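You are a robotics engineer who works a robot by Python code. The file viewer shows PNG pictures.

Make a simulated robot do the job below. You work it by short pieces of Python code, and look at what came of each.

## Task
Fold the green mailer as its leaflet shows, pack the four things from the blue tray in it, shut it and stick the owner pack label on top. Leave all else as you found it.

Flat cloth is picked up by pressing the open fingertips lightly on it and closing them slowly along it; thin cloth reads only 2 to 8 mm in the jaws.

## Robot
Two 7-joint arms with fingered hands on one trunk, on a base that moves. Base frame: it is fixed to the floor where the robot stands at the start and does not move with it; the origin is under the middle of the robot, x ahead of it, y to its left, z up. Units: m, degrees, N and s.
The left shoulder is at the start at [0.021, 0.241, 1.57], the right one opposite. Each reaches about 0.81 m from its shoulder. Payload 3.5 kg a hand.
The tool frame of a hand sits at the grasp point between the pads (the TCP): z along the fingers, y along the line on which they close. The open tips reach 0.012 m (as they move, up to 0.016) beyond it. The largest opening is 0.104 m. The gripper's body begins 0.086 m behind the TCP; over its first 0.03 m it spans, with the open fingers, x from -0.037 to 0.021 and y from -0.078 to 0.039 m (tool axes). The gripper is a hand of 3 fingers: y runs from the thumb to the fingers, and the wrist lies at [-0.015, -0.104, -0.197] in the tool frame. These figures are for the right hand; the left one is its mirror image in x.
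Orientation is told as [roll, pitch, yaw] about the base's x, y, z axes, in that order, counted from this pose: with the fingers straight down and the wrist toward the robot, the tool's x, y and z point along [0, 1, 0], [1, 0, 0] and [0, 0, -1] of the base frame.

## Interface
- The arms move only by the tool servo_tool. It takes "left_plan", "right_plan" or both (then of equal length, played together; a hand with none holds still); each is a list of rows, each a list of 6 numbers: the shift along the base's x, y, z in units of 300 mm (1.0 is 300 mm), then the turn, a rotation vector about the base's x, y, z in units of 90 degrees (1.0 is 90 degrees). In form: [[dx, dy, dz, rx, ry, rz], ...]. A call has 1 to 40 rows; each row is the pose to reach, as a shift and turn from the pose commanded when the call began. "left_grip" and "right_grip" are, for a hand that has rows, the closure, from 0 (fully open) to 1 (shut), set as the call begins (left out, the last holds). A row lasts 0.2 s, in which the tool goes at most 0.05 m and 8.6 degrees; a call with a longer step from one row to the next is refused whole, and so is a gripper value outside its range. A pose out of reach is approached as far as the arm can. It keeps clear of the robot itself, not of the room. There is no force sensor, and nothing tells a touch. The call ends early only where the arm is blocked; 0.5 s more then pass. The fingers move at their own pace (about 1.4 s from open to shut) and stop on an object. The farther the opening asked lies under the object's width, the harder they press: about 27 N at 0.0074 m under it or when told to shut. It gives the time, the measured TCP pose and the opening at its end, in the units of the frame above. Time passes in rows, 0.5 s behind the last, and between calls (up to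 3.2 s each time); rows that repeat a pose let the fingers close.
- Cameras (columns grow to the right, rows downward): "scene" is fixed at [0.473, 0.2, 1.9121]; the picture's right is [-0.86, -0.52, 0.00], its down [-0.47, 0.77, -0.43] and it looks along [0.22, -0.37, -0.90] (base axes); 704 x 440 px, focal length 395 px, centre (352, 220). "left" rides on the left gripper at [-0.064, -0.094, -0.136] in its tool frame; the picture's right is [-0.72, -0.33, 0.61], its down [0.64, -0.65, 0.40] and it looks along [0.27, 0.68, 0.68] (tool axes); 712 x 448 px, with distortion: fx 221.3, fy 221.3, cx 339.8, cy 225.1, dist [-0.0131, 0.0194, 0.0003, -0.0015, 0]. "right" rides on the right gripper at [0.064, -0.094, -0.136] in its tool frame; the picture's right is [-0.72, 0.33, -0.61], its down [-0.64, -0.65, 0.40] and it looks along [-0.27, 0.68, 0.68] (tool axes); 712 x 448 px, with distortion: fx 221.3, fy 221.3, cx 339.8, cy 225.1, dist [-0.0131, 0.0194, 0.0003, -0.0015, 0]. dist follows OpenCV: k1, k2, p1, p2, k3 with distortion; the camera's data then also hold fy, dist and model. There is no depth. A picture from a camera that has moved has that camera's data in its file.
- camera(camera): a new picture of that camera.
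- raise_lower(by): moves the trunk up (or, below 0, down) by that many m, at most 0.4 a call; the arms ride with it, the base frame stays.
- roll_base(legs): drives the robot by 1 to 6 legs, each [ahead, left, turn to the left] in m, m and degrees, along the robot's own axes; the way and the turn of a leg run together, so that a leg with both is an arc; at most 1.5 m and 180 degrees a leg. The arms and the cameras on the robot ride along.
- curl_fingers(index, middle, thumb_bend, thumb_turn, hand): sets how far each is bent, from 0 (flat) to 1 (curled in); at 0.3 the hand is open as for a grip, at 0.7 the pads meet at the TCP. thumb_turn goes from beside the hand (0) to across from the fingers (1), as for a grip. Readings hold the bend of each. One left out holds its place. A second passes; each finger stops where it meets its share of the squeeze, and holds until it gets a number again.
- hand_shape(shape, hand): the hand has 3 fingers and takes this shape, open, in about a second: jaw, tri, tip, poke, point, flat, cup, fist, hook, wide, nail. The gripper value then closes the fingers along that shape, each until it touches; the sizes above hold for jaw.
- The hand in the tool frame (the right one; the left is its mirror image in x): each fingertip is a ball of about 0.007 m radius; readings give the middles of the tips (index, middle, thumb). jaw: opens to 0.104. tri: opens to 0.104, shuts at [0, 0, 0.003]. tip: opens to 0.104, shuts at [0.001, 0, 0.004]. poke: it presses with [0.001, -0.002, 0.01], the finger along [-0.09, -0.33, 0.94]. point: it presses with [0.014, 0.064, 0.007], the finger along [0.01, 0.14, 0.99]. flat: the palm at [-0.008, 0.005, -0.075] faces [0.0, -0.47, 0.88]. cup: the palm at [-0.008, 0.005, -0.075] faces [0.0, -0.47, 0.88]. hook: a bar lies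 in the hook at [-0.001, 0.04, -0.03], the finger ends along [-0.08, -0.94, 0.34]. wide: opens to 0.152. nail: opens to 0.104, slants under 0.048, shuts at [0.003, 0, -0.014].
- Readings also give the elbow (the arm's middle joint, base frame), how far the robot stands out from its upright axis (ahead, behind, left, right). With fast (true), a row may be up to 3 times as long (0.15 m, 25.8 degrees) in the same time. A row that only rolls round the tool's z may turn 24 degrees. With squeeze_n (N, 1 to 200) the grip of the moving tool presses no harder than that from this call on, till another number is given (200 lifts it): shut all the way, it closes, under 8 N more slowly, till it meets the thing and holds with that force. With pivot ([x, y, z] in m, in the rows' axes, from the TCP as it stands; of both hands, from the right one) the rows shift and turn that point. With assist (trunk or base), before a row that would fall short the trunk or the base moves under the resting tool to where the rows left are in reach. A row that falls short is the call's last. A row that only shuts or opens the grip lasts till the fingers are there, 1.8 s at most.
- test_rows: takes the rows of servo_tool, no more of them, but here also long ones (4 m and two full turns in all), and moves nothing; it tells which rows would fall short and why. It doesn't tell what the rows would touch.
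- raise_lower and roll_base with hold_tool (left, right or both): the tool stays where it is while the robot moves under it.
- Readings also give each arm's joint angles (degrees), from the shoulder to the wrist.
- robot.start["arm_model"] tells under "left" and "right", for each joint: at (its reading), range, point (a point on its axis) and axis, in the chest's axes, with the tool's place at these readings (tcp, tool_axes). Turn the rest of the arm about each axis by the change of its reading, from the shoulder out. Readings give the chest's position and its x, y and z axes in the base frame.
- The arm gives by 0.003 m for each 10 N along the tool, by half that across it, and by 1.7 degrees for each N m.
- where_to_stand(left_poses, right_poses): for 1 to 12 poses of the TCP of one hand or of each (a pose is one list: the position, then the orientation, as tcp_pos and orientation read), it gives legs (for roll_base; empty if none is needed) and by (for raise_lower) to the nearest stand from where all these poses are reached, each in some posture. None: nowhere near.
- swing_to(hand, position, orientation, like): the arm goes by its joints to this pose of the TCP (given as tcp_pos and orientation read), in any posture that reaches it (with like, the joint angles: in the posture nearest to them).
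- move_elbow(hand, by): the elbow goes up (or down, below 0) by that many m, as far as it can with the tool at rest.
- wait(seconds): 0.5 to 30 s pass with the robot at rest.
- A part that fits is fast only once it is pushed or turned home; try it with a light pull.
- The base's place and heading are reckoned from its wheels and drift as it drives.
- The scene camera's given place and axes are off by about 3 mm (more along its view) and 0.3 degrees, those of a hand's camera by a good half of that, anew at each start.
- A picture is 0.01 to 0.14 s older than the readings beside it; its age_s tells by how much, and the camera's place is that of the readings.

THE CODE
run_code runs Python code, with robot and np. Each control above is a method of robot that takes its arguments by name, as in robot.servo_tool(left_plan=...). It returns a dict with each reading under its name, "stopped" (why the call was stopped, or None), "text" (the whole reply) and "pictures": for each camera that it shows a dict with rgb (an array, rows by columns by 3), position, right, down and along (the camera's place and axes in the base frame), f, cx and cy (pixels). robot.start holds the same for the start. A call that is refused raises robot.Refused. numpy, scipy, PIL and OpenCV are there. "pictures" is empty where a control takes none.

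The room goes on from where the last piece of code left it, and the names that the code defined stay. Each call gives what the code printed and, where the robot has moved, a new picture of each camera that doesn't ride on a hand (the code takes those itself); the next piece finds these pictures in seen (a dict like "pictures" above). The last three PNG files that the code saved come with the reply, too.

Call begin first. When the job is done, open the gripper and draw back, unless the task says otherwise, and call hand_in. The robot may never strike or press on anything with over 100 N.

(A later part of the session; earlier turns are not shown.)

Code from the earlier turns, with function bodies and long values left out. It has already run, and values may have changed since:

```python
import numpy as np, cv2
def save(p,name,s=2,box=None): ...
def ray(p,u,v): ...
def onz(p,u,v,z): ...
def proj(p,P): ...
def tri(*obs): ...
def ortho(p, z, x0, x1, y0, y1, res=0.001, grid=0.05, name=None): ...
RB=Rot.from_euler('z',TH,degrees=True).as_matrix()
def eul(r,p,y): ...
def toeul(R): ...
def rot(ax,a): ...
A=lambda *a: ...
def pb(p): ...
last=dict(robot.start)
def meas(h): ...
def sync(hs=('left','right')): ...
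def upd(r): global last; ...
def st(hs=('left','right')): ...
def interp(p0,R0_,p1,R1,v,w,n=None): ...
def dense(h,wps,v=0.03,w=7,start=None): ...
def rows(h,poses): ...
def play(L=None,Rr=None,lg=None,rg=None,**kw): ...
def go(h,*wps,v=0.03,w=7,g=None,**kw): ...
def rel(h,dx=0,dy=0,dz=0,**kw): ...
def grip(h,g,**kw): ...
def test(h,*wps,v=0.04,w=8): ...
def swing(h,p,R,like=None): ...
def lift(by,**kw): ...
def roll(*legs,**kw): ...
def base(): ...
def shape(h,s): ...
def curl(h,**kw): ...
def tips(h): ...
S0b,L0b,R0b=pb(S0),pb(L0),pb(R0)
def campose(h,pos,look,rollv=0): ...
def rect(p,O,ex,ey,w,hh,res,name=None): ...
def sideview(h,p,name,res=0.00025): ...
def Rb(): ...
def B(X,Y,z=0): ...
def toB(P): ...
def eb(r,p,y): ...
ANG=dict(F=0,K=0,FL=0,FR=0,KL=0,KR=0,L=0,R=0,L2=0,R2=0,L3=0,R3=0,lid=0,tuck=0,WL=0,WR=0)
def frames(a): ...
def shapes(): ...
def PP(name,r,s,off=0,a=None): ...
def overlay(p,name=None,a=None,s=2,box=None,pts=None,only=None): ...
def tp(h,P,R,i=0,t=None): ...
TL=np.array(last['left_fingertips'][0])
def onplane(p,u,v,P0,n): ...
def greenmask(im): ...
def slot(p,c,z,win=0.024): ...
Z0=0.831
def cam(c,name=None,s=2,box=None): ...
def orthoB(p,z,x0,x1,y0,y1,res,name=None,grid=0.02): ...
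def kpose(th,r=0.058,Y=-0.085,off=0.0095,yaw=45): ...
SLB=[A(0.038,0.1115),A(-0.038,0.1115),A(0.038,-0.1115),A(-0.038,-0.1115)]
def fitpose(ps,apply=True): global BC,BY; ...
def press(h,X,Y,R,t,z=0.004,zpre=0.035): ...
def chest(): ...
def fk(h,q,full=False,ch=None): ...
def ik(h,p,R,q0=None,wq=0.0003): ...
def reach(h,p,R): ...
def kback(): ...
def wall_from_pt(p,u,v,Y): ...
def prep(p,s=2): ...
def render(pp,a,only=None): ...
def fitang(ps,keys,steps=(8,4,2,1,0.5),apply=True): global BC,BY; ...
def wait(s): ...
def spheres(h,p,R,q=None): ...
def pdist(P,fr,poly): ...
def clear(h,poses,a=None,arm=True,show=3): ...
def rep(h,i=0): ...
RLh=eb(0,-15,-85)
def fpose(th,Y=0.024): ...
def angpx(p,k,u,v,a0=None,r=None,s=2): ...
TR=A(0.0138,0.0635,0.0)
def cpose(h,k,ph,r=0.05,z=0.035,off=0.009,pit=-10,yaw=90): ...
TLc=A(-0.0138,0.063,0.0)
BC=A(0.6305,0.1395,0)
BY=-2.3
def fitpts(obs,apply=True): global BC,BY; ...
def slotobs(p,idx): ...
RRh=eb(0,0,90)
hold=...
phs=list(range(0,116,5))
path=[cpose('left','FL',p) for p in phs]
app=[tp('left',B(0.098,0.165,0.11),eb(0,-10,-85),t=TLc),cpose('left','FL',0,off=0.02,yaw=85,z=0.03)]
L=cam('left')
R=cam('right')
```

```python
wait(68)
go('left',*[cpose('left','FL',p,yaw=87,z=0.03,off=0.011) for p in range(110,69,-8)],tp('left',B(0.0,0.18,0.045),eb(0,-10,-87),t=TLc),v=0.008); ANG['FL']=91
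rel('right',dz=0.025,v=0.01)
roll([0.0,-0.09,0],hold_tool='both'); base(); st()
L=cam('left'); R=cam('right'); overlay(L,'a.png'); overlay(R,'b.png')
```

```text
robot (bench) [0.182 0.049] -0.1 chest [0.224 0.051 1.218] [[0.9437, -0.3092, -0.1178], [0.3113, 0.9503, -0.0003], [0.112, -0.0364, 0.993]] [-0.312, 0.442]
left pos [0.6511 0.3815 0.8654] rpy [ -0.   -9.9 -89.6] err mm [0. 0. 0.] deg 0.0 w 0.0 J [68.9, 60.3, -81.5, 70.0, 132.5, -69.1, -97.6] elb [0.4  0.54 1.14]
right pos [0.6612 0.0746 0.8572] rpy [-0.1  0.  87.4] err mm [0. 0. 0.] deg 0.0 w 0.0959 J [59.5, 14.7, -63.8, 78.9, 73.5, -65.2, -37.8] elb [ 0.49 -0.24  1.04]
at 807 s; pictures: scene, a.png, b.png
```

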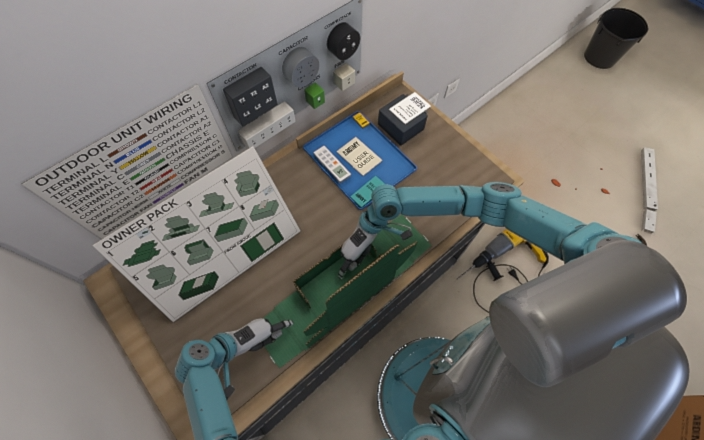

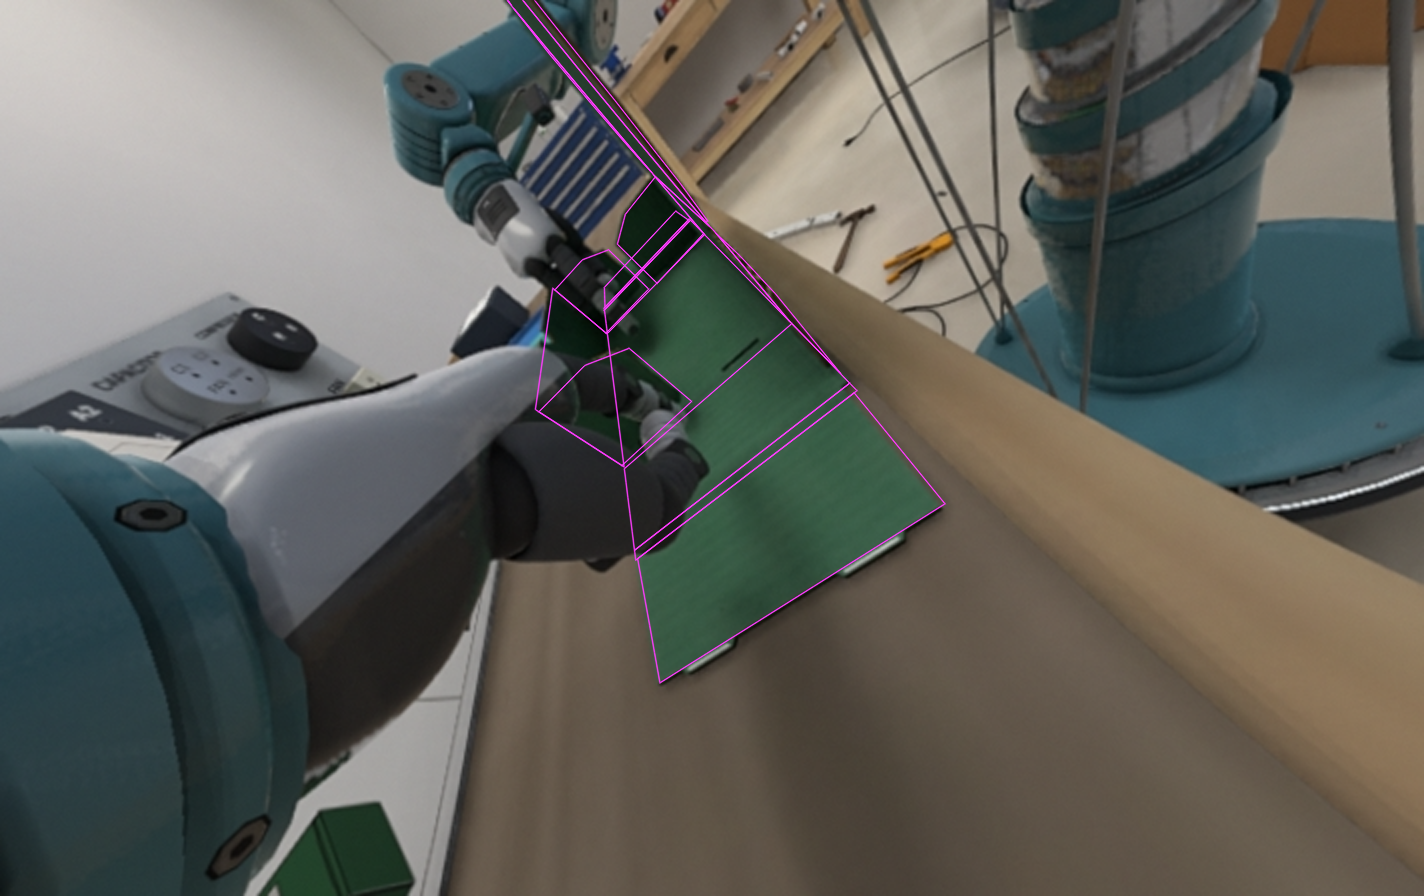

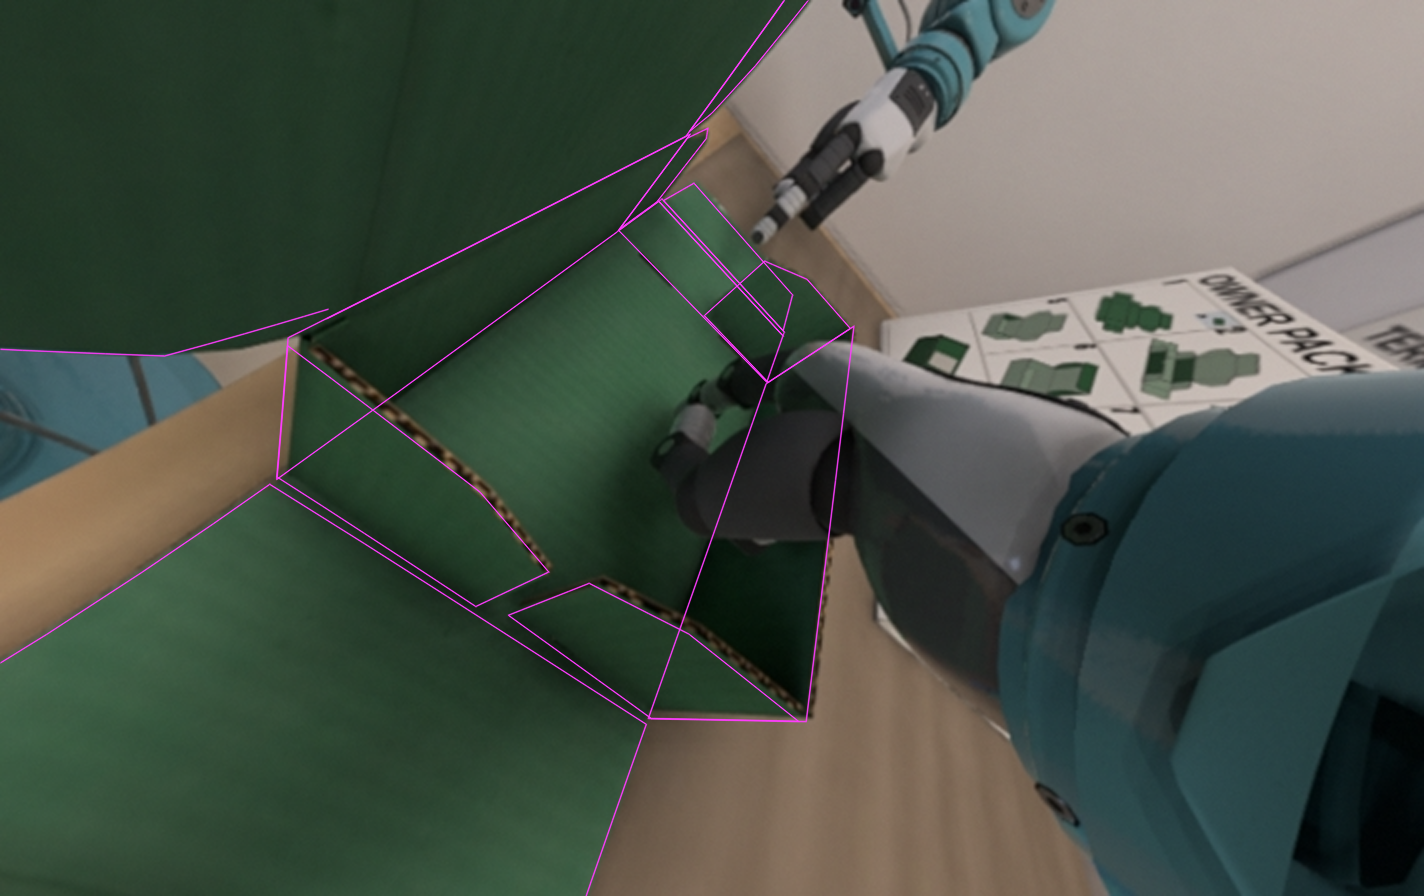

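```python
def ppress(h,X,Y,R,t,z=0.004):
    go(h,tp(h,B(X,Y,0.018),R,t=t),v=0.02); go(h,tp(h,B(X,Y,z),R,t=t),v=0.005); rep(h)
ppress('right',0.022,0.0,RRh,TR,0.003)
app=[tp('left',B(-0.02,0.212,0.04),eb(0,-12,-87),t=TLc),tp('left',B(-0.095,0.212,0.04),eb(0,-12,-87),t=TLc),cpose('left','KL',0,off=0.022,pit=-12,yaw=88,z=0.03)]
phs=list(range(0,116,5)); path=[cpose('left','KL',p,pit=-12,yaw=88,z=0.03) for p in phs]
clear('left',dense('left',app)); clear('left',path[::3],a=[{'KL':p} for p in phs[::3]])
go('left',*app,v=0.02); st('left')
go('left',*path,v=0.006); rep('left'); ANG['KL']=113
L=cam('left'); R=cam('right'); overlay(L,'a.png'); overlay(R,'b.png')
```

```text
right err [ 0.9 -1.6  4.2] tip [ 0.0222 -0.0014  0.0092] [0.0144, 0.0637, -0.0011] [0.28, 1.0, 0.98, 0.87]
left reach 0.517 [(('knuck', 'WL'), 0.044, 6), (('knuck', 'KL'), 0.047, 6), (('palm2', 'WL'), 0.066, 6)] [  60.   74.  -83.   92.  135.  -58. -100.]
left reach 0.482 [(('knuck', 'WL'), 0.042, 7), (('knuck', 'KL'), 0.046, 0), (('palm2', 'WL'), 0.05, 7)] [ 66.  60. -84.  82. 132. -58. -93.]
left pos [0.5575 0.3732 0.8487] rpy [  0.1 -12.1 -90.8] err mm [-0.4  2.  -1.3] deg 0.2 w 0.0 J [60.5, 74.8, -83.0, 92.6, 135.4, -58.1, -100.6] elb [0.33 0.57 1.15]
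left err [-0.1  0.8  0.1] tip [-0.0229  0.1031  0.0306] [-0.0143, 0.063, -0.0001] [0.29, 1.0, 0.99, 0.87]
at 817 s; pictures: scene, a.png, b.png
```

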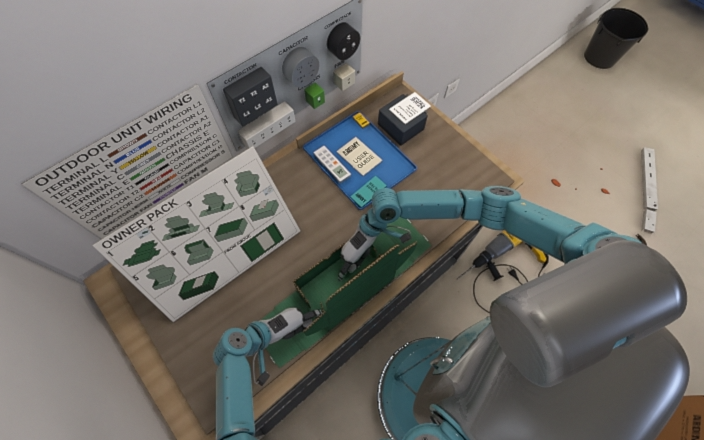

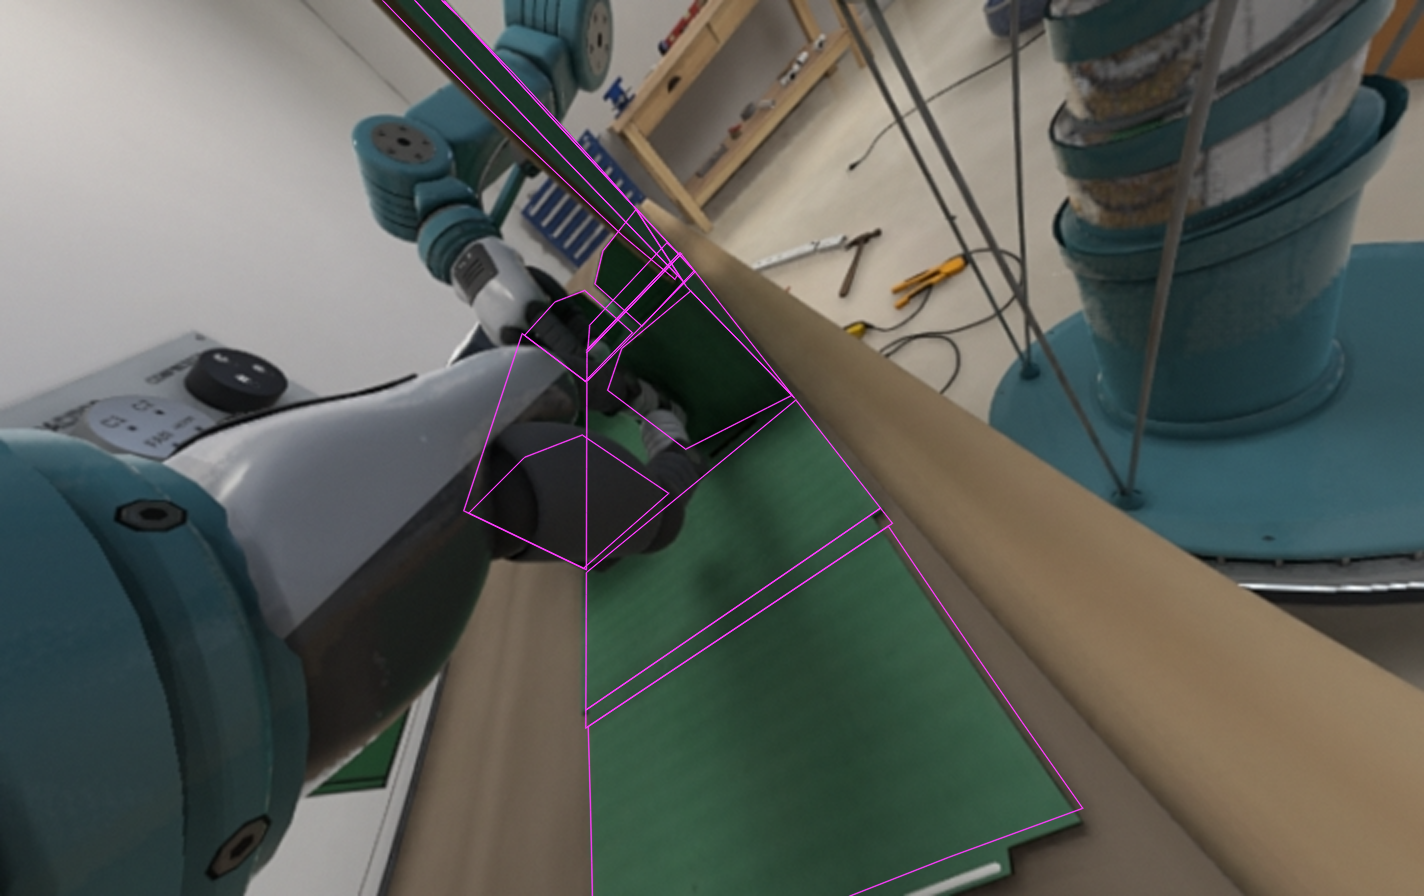

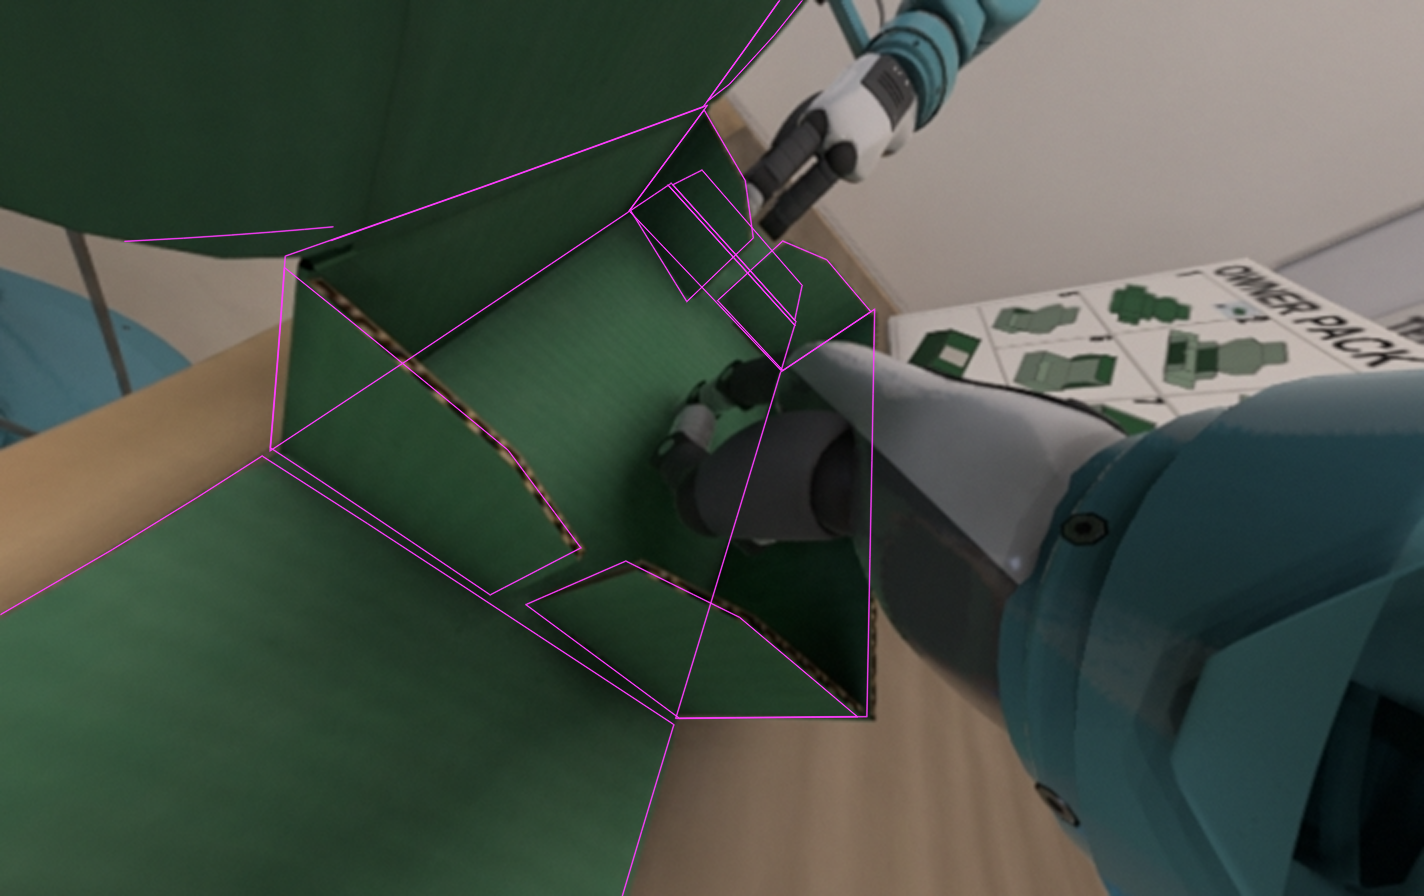

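```python
wait(68)
go('left',*[cpose('left','KL',p,pit=-12,yaw=88,z=0.03,off=0.011) for p in range(110,69,-8)],tp('left',B(0.0,0.17,0.05),eb(0,-10,-88),t=TLc),v=0.008); ANG['KL']=91
view=(B(0.07,0.15,0.15),eb(0,22,-85))
w=[tp('left',B(0.04,0.17,0.13),eb(0,0,-85),t=TLc),view]
clear('left',dense('left',w)); go('left',*w); st('left')
L=cam('left'); overlay(L,'b.png',s=4,box=(300,80,620,340)); save(L,'a.png',2)
```

```text
left reach 0.499 [(('knuck', 'WL'), 0.085, 0), (('cam', 'tuck'), 0.097, 7), (('palm2', 'WL'), 0.1, 0)] [ 95.  42. -90.  82. 100. -79. -48.]
left pos [0.7052 0.2888 0.981 ] rpy [  0.1  22.  -87.6] err mm [-0.6  1.8  0. ] deg 0.1 w 0.0958 J [95.6, 42.4, -90.5, 82.7, 100.5, -78.4, -48.4] elb [0.49 0.47 1.21]
at 890 s; pictures: scene, b.png, a.png
```

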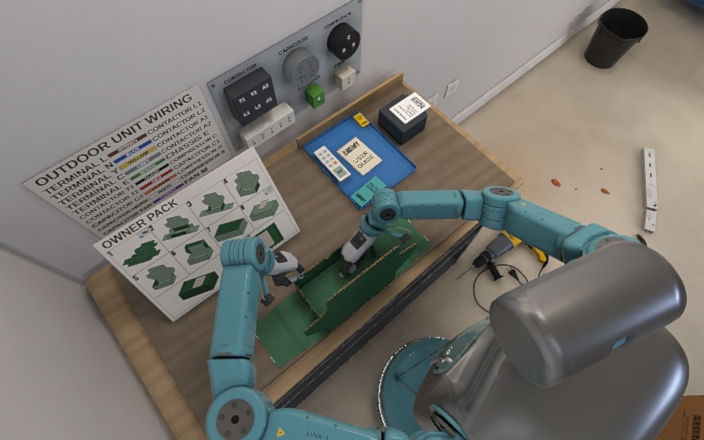

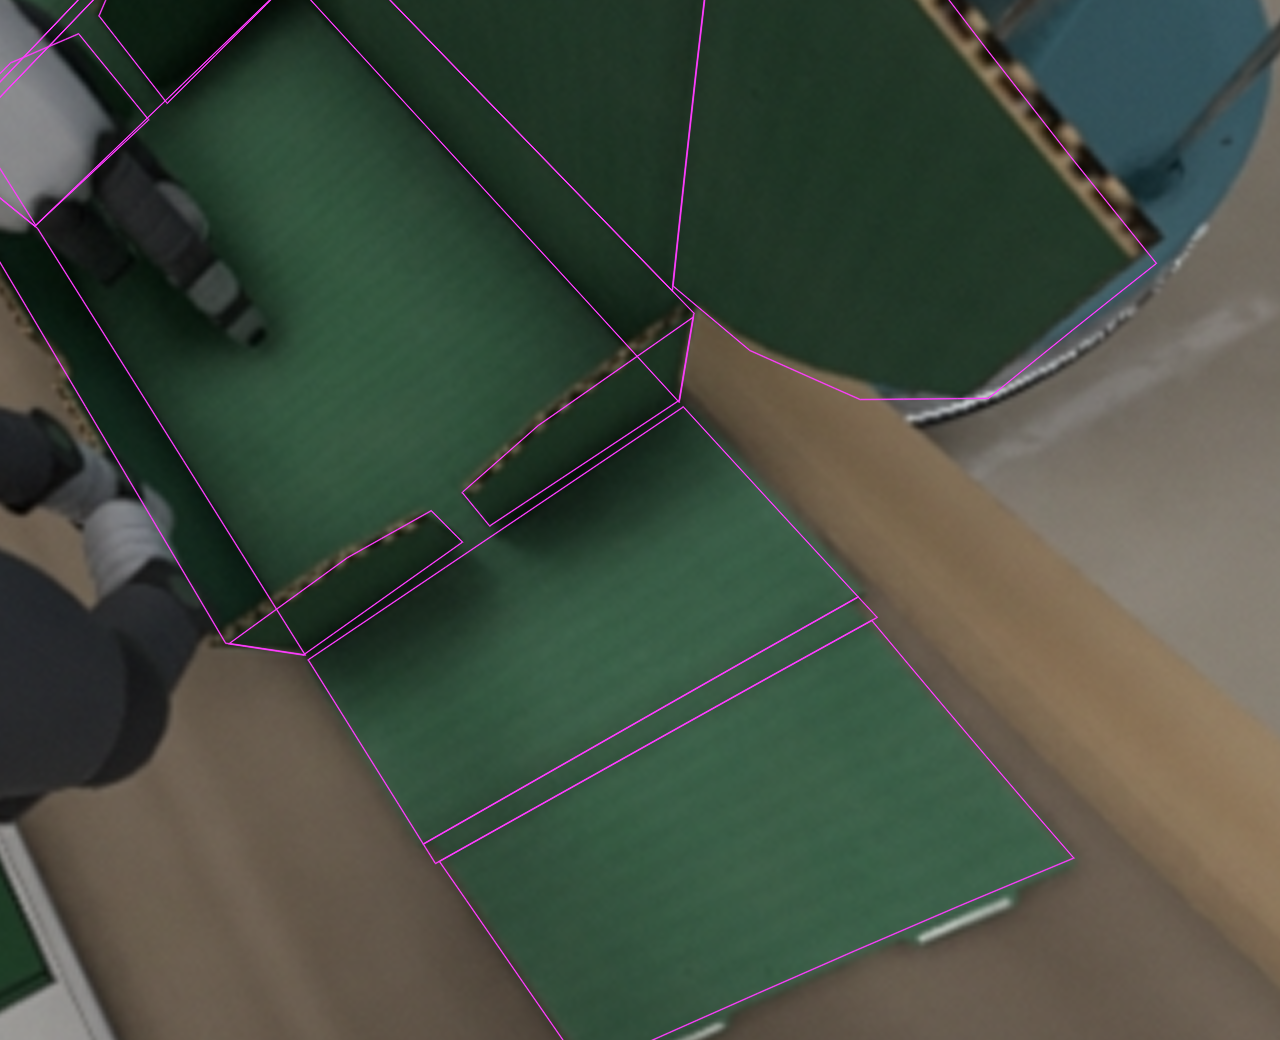

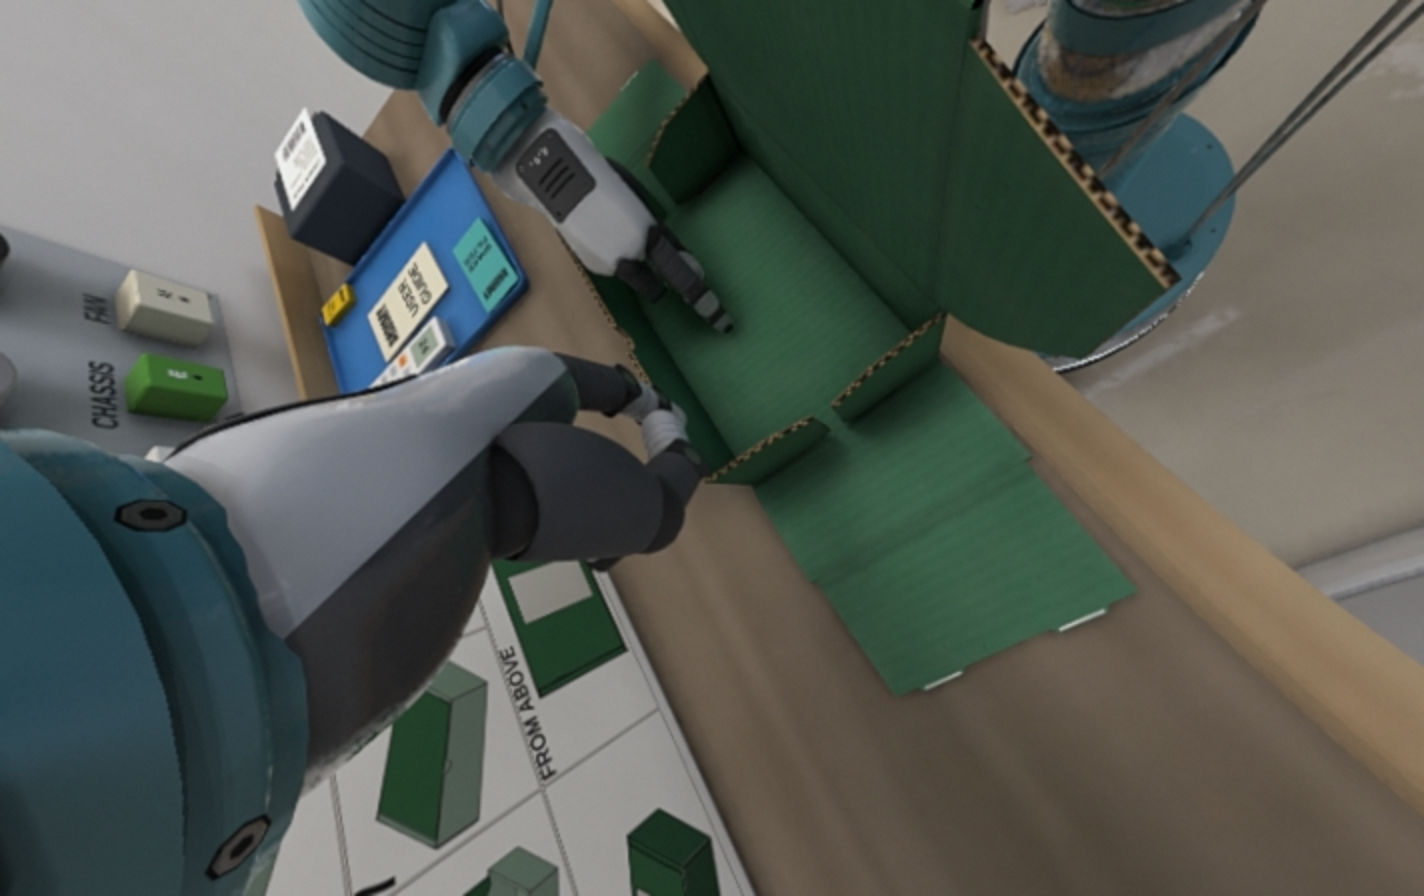

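```python
ANG.update(F=88,FL=91,KL=90,KR=90,FR=93)
go('right',tp('right',B(0.022,0.0,0.04),RRh,t=TR),tp('right',B(0.03,-0.02,0.10),RRh,t=TR),v=0.02)
Rp=eb(0,-10,-85)
w=[tp('left',B(0.10,0.104,0.11),Rp,t=TLc),tp('left',B(0.098,0.104,0.05),Rp,t=TLc)]
clear('left',dense('left',w)); go('left',*w,v=0.02); st('left')
go('left',tp('left',B(0.083,0.104,0.05),Rp,t=TLc),tp('left',B(0.040,0.10,0.05),rot('z',7)@Rp,t=TLc),v=0.004); rep('left')
go('left',tp('left',B(0.052,0.10,0.055),rot('z',7)@Rp,t=TLc),tp('left',B(0.05,0.13,0.12),rot('z',7)@Rp,t=TLc),v=0.015)
L=cam('left','a.png'); R=cam('right','b.png'); S=cam('scene','c.png',4,(230,190,480,430))
```

```text
left reach 0.554 [(('knuck', 'F'), 0.059, 7), (('knuck', 'FL'), 0.061, 7), (('palm2', 'F'), 0.082, 7)] [ 73.  38. -76.  48. 125. -73. -92.]
left pos [0.7422 0.305  0.8697] rpy [ -0.2  -9.9 -87.8] err mm [-0.6  2.7 -0.4] deg 0.3 w 0.0958 J [72.3, 37.6, -74.9, 46.0, 124.9, -73.7, -93.1] elb [0.48 0.45 1.12]
left err [ 0.8 -0.1  0.2] tip [0.0397 0.0998 0.0499] [-0.0145, 0.0629, 0.0] [0.29, 1.0, 0.99, 0.87]
at 899 s; pictures: scene, a.png, b.png, c.png
```

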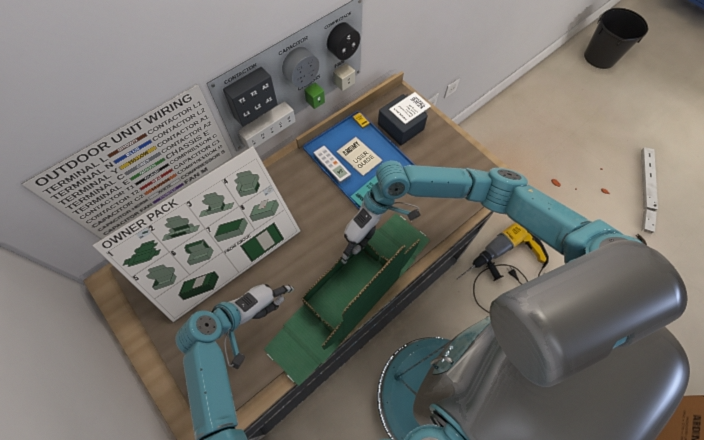

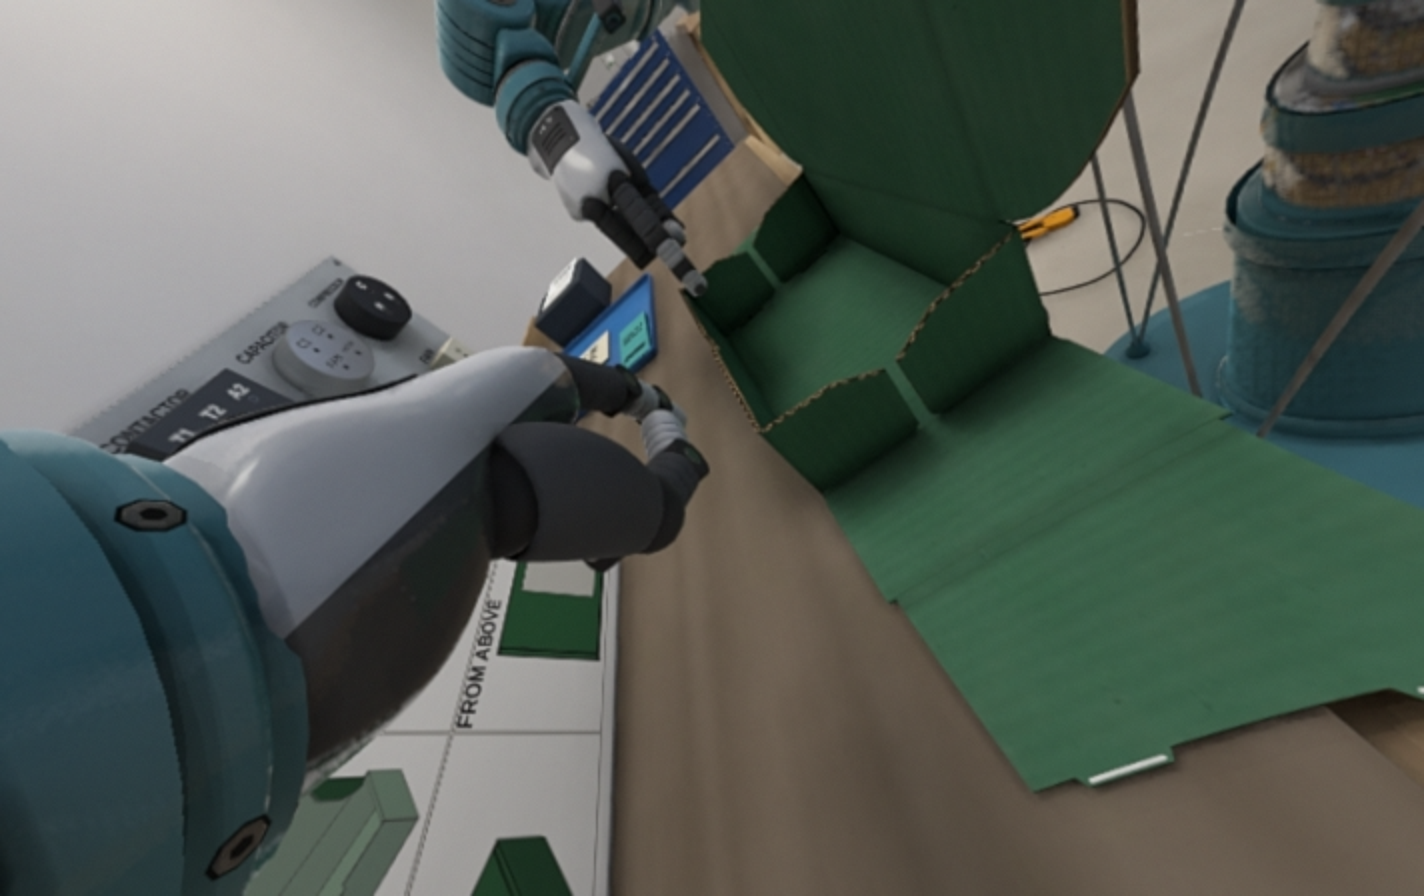

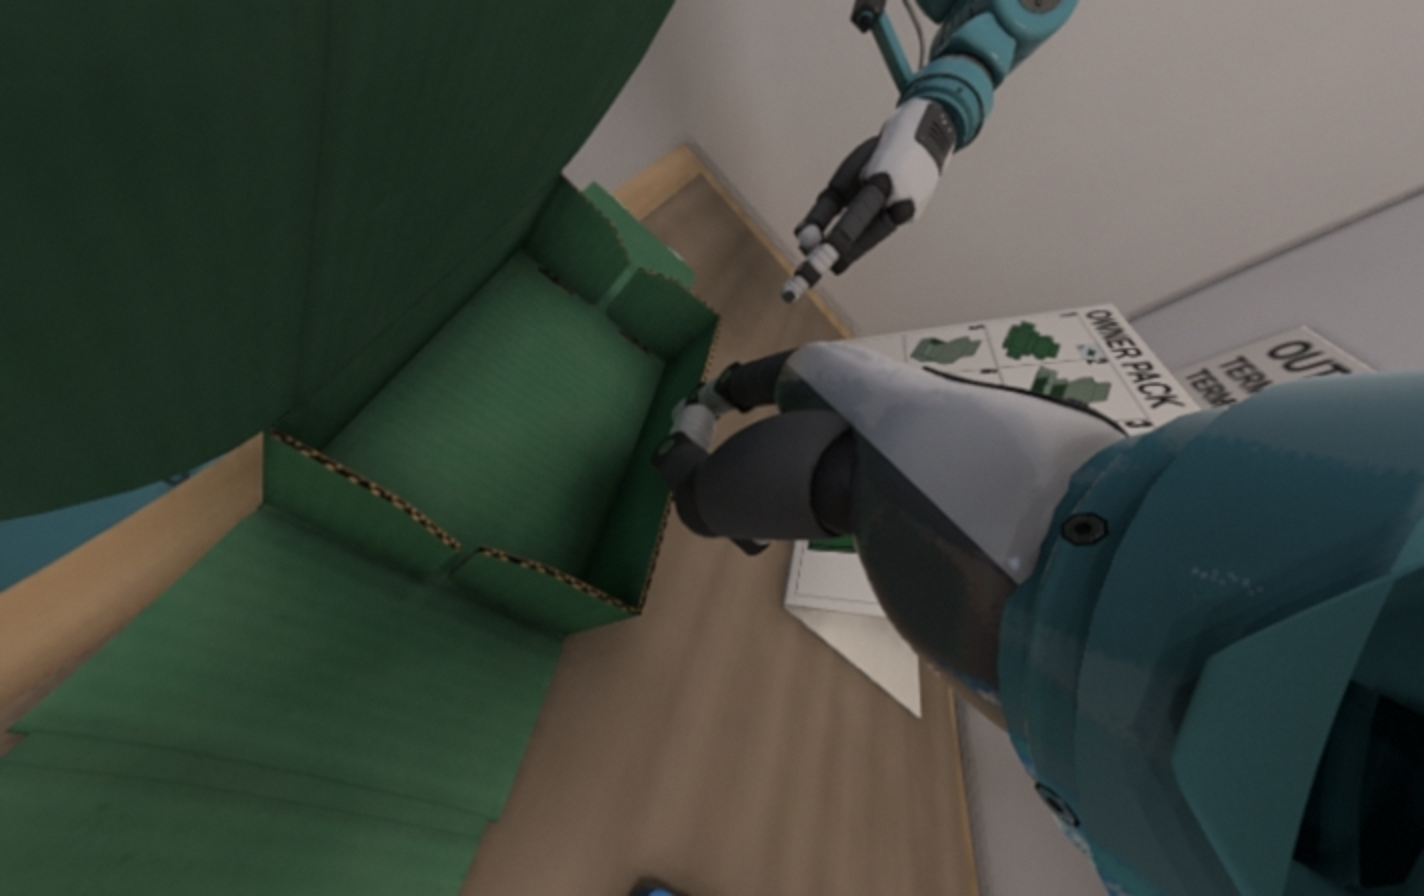

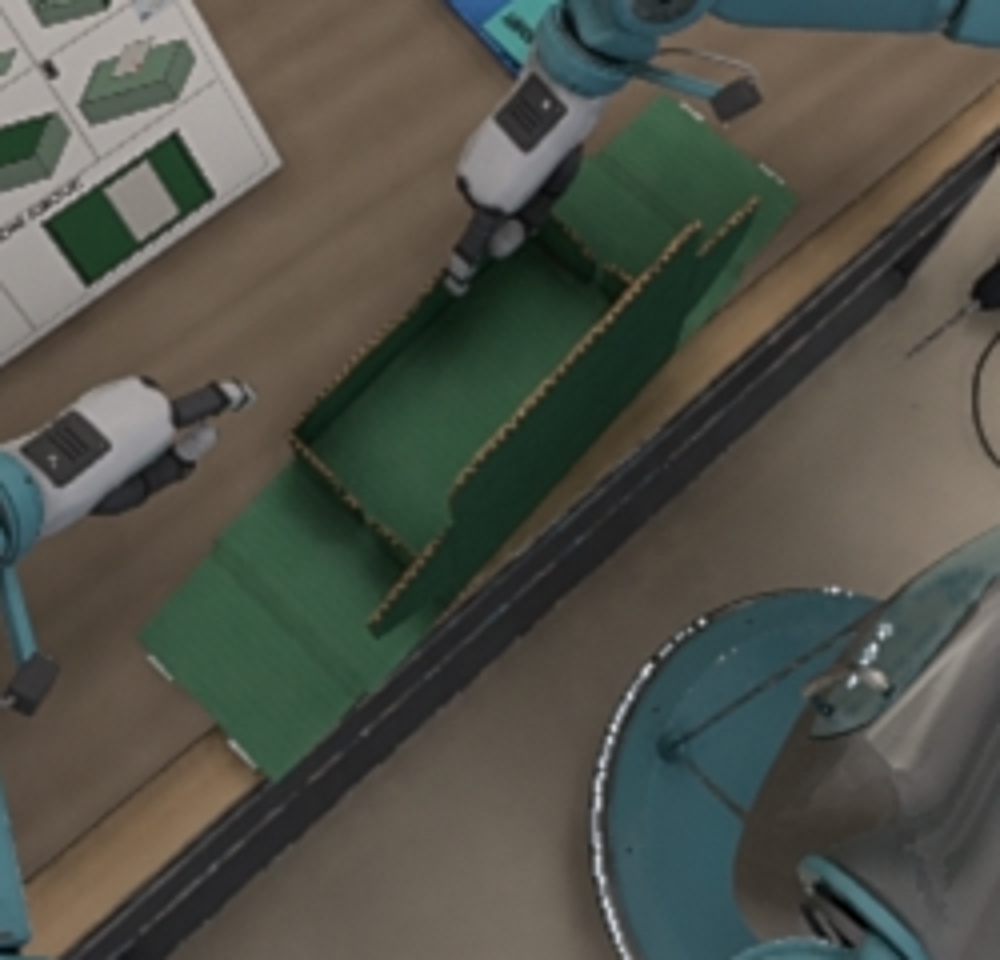

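```python
fitpts([(L,890,601,(0.0735,0.191,0.003)),(L,1229,416,(-0.0735,0.191,0.003)),(R,8,731,(-0.0735,-0.191,0.003)),(R,499,821,(0.0735,-0.191,0.003))])
def sp(x,y): return (2*(230+x/4),2*(190+y/4))
fitpts([(S,*sp(160,668),(0.038,0.2685,0.003)),(S,*sp(243,753),(-0.038,0.2685,0.003)),(S,*sp(692,110),(0.038,-0.2685,0.003)),(S,*sp(771,173),(-0.038,-0.2685,0.003))],apply=False)
for Y in (0.12,0.15,0.18,0.25): print(Y,B(-0.0735,Y).round(3))
print('bench edge',onz(S,230+60/4,190+935/4,0.823).round(3),onz(S,230+965/4,190+155/4,0.823).round(3))
overlay(L,'a.png'); overlay(S,'b.png',s=4,box=(230,190,480,430)); ortho(S,0.823,0.45,0.75,-0.2,0.6,0.0007,0.02,'c.png');
```

```text
pose [0.6044 0.1406] 6.11 res [[-2.2, -1.5], [2.2, 0.1], [1.6, 0.7], [-1.6, 0.7]]
pose [0.6052 0.1384] 6.58 res [[0.0, 4.1], [-0.9, 3.2], [0.7, -4.0], [0.2, -3.3]]
0.12 [0.519 0.252 0.831]
0.15 [0.515 0.282 0.831]
0.18 [0.512 0.312 0.831]
0.25 [0.505 0.381 0.831]
bench edge [0.527 0.552 0.823] [ 0.514 -0.262  0.823]
at 899 s; pictures: a.png, b.png, c.png
```

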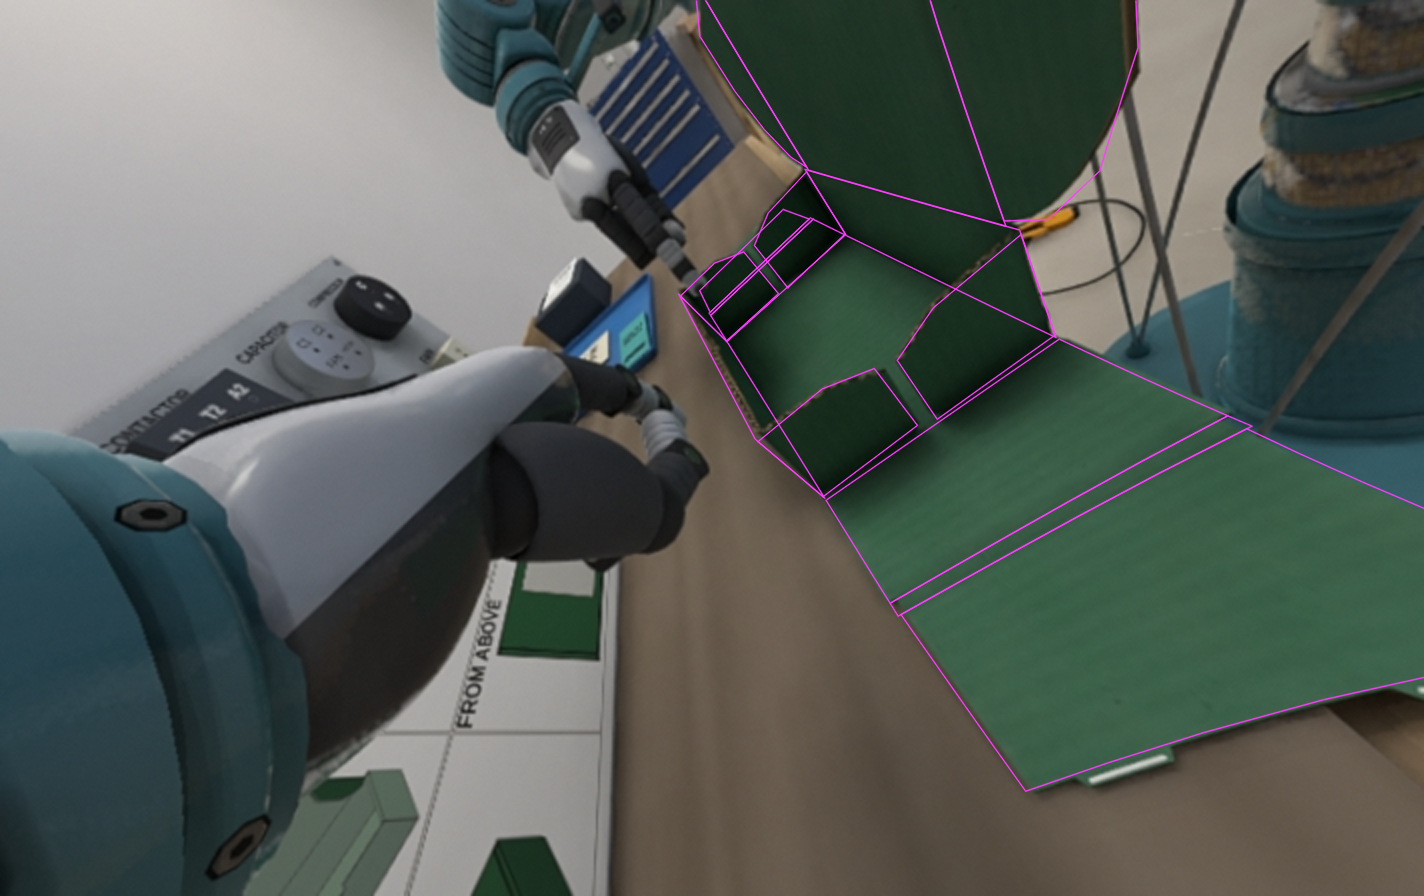

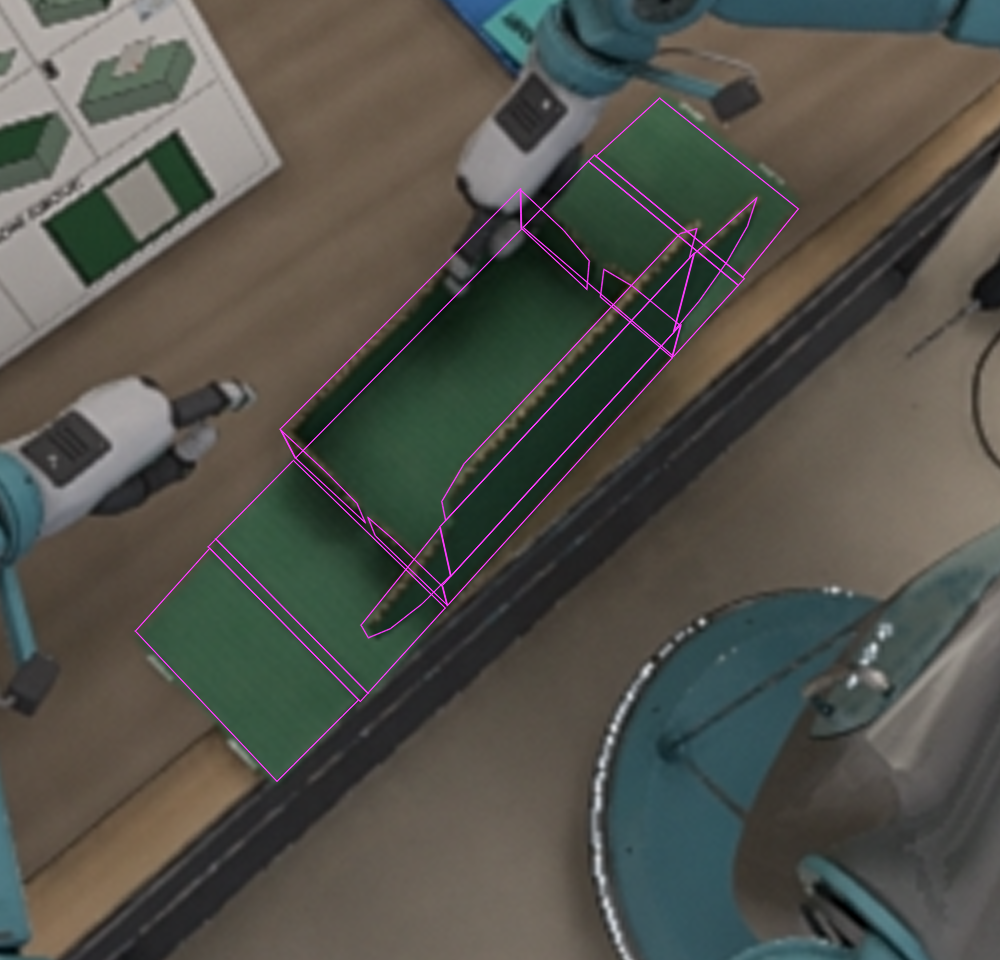

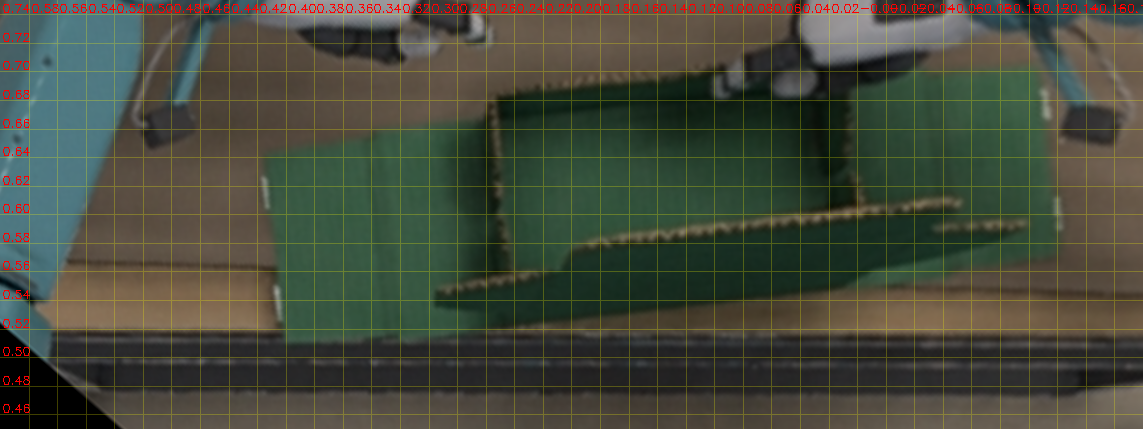

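```python
BC=A(0.6046,0.140,0); BY=6.3; ANG['F']=90
RRh=eb(0,0,88)
w=[tp('right',B(0.024,0.005,0.10),RRh,t=TR),tp('right',B(0.022,0.005,0.035),RRh,t=TR)]
clear('right',dense('right',w)); go('right',*w,v=0.02); ppress('right',0.022,0.005,RRh,TR,0.003)
curl('left',index=0.05); print(last['left_fingertips'],last['left_bend'])
TLs=A(-0.0105,0.091,-0.0185)
RU=eb(0,-50,-20)
w=[tp('left',B(0.03,0.24,0.13),eb(0,-15,-60),t=TLs),tp('left',B(-0.10,0.27,0.08),eb(0,-35,-30),t=TLs),tp('left',B(-0.11,0.25,-0.025),RU,t=TLs)]
clear('left',dense('left',w)); print(test('left',*w))
```

```text
right reach 0.483 [(('cam', 'WR'), 0.012, 4), (('fore', 'WR'), 0.036, 4), (('cam', 'lid'), 0.037, 4)] [ 60.  13. -64.  80.  76. -69. -42.]
right err [ 1.7 -1.9  4.3] tip [0.0225 0.0039 0.0093] [0.0147, 0.0644, -0.0005] [0.28, 1.0, 0.98, 0.87]
[[-0.0097, 0.086, -0.0123], [0.01, -0.0074, -0.0584], [-0.0191, 0.0304, -0.0265]] [0.09, 1.0, 0.99, 0.87]
  ik fail 11 0.069 [ 117.  147. -147.  116.  148.  -34. -113.]
  ik fail 12 0.23 [ 119.  147. -147.  114.  145.  -36. -110.]
  ik fail 13 0.394 [ 121.  147. -147.  111.  142.  -39. -107.]
  ik fail 14 0.559 [ 123.  147. -147.  109.  140.  -41. -105.]
  ik fail 15 0.726 [ 125.  147. -147.  106.  139.  -43. -104.]
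  ik fail 16 0.891 [ 127.  147. -147.  103.  137.  -46. -103.]
left reach 0.478 [(('knuck', 'L3'), 0.112, 14), (('knuck', 'WL'), 0.121, 2), (('knuck', 'F'), 0.129, 0)] [ 127.  147. -147.  103.  137.  -46. -103.]
every row is in reach
left fingertips at the last pose, as now bent (base frame): [[0.561, 0.217, 0.799], [0.492, 0.283, 0.756], [0.518, 0.233, 0.765]]
at 904 s; pictures: scene
```

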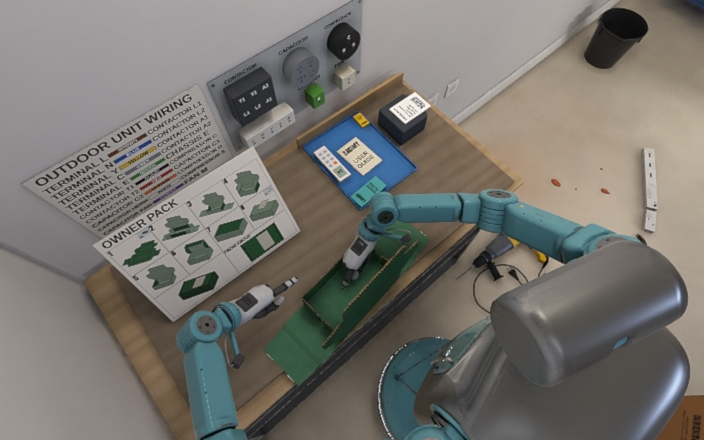

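```python
curl('left',index=0.05); print(last['left_fingertips'][0]); TLs=np.array(last['left_fingertips'][0])
upd(robot.move_elbow(hand='left',by=-0.10)); st('left')
w=[tp('left',B(0.03,0.24,0.13),eb(0,-15,-60),t=TLs),tp('left',B(-0.04,0.255,0.10),eb(0,-25,-45),t=TLs),tp('left',B(-0.10,0.27,0.08),eb(0,-35,-30),t=TLs),tp('left',B(-0.11,0.25,-0.025),RU,t=TLs)]
for x in w:
    ok=go('left',x,v=0.025); st('left')
    if not ok or (RB.T@np.array(last['left_elbow']))[1]>0.61: break
L=cam('left'); overlay(L,'a.png')
```

```text
[-0.0115, 0.0932, -0.0206]
left pos [0.6883 0.3329 0.9399] rpy [  0.  -10.  -80.9] err mm [-0.1  1.5 -0.2] deg 0.3 w 0.0461 J [45.8, 43.9, -22.4, 79.9, 94.1, -88.0, -65.9] elb [0.41 0.49 1.06]
left pos [0.5668 0.4586 0.9171] rpy [  0.  -15.1 -53.9] err mm [-0.4  1.7  0.1] deg 0.2 w 0.0461 J [-16.2, 57.4, 26.1, 102.4, 106.0, -68.0, -63.4] elb [0.21 0.55 1.07]
left pos [0.4833 0.4466 0.873 ] rpy [  0.4 -25.1 -38.8] err mm [-1.6  1.2  0.1] deg 0.4 w 0.0461 J [-35.5, 31.1, 41.8, 114.1, 103.7, -61.7, -71.0] elb [0.1  0.46 1.02]
left pos [0.42   0.4347 0.8402] rpy [  0.1 -34.9 -23.8] err mm [-1.1  0.8 -0.5] deg 0.1 w 0.0461 J [-41.6, 7.1, 46.4, 114.9, 110.7, -59.7, -88.7] elb [0.04 0.35 1.  ]
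left pos [0.4276 0.4014 0.7203] rpy [  0.2 -50.4 -13.9] err mm [-0.1  3.4 -1.1] deg 0.4 w 0.0461 J [-28.0, -1.5, 38.4, 79.6, 130.0, -67.0, -129.5] elb [0.09 0.3  0.95]
at 913 s; pictures: scene, a.png
```

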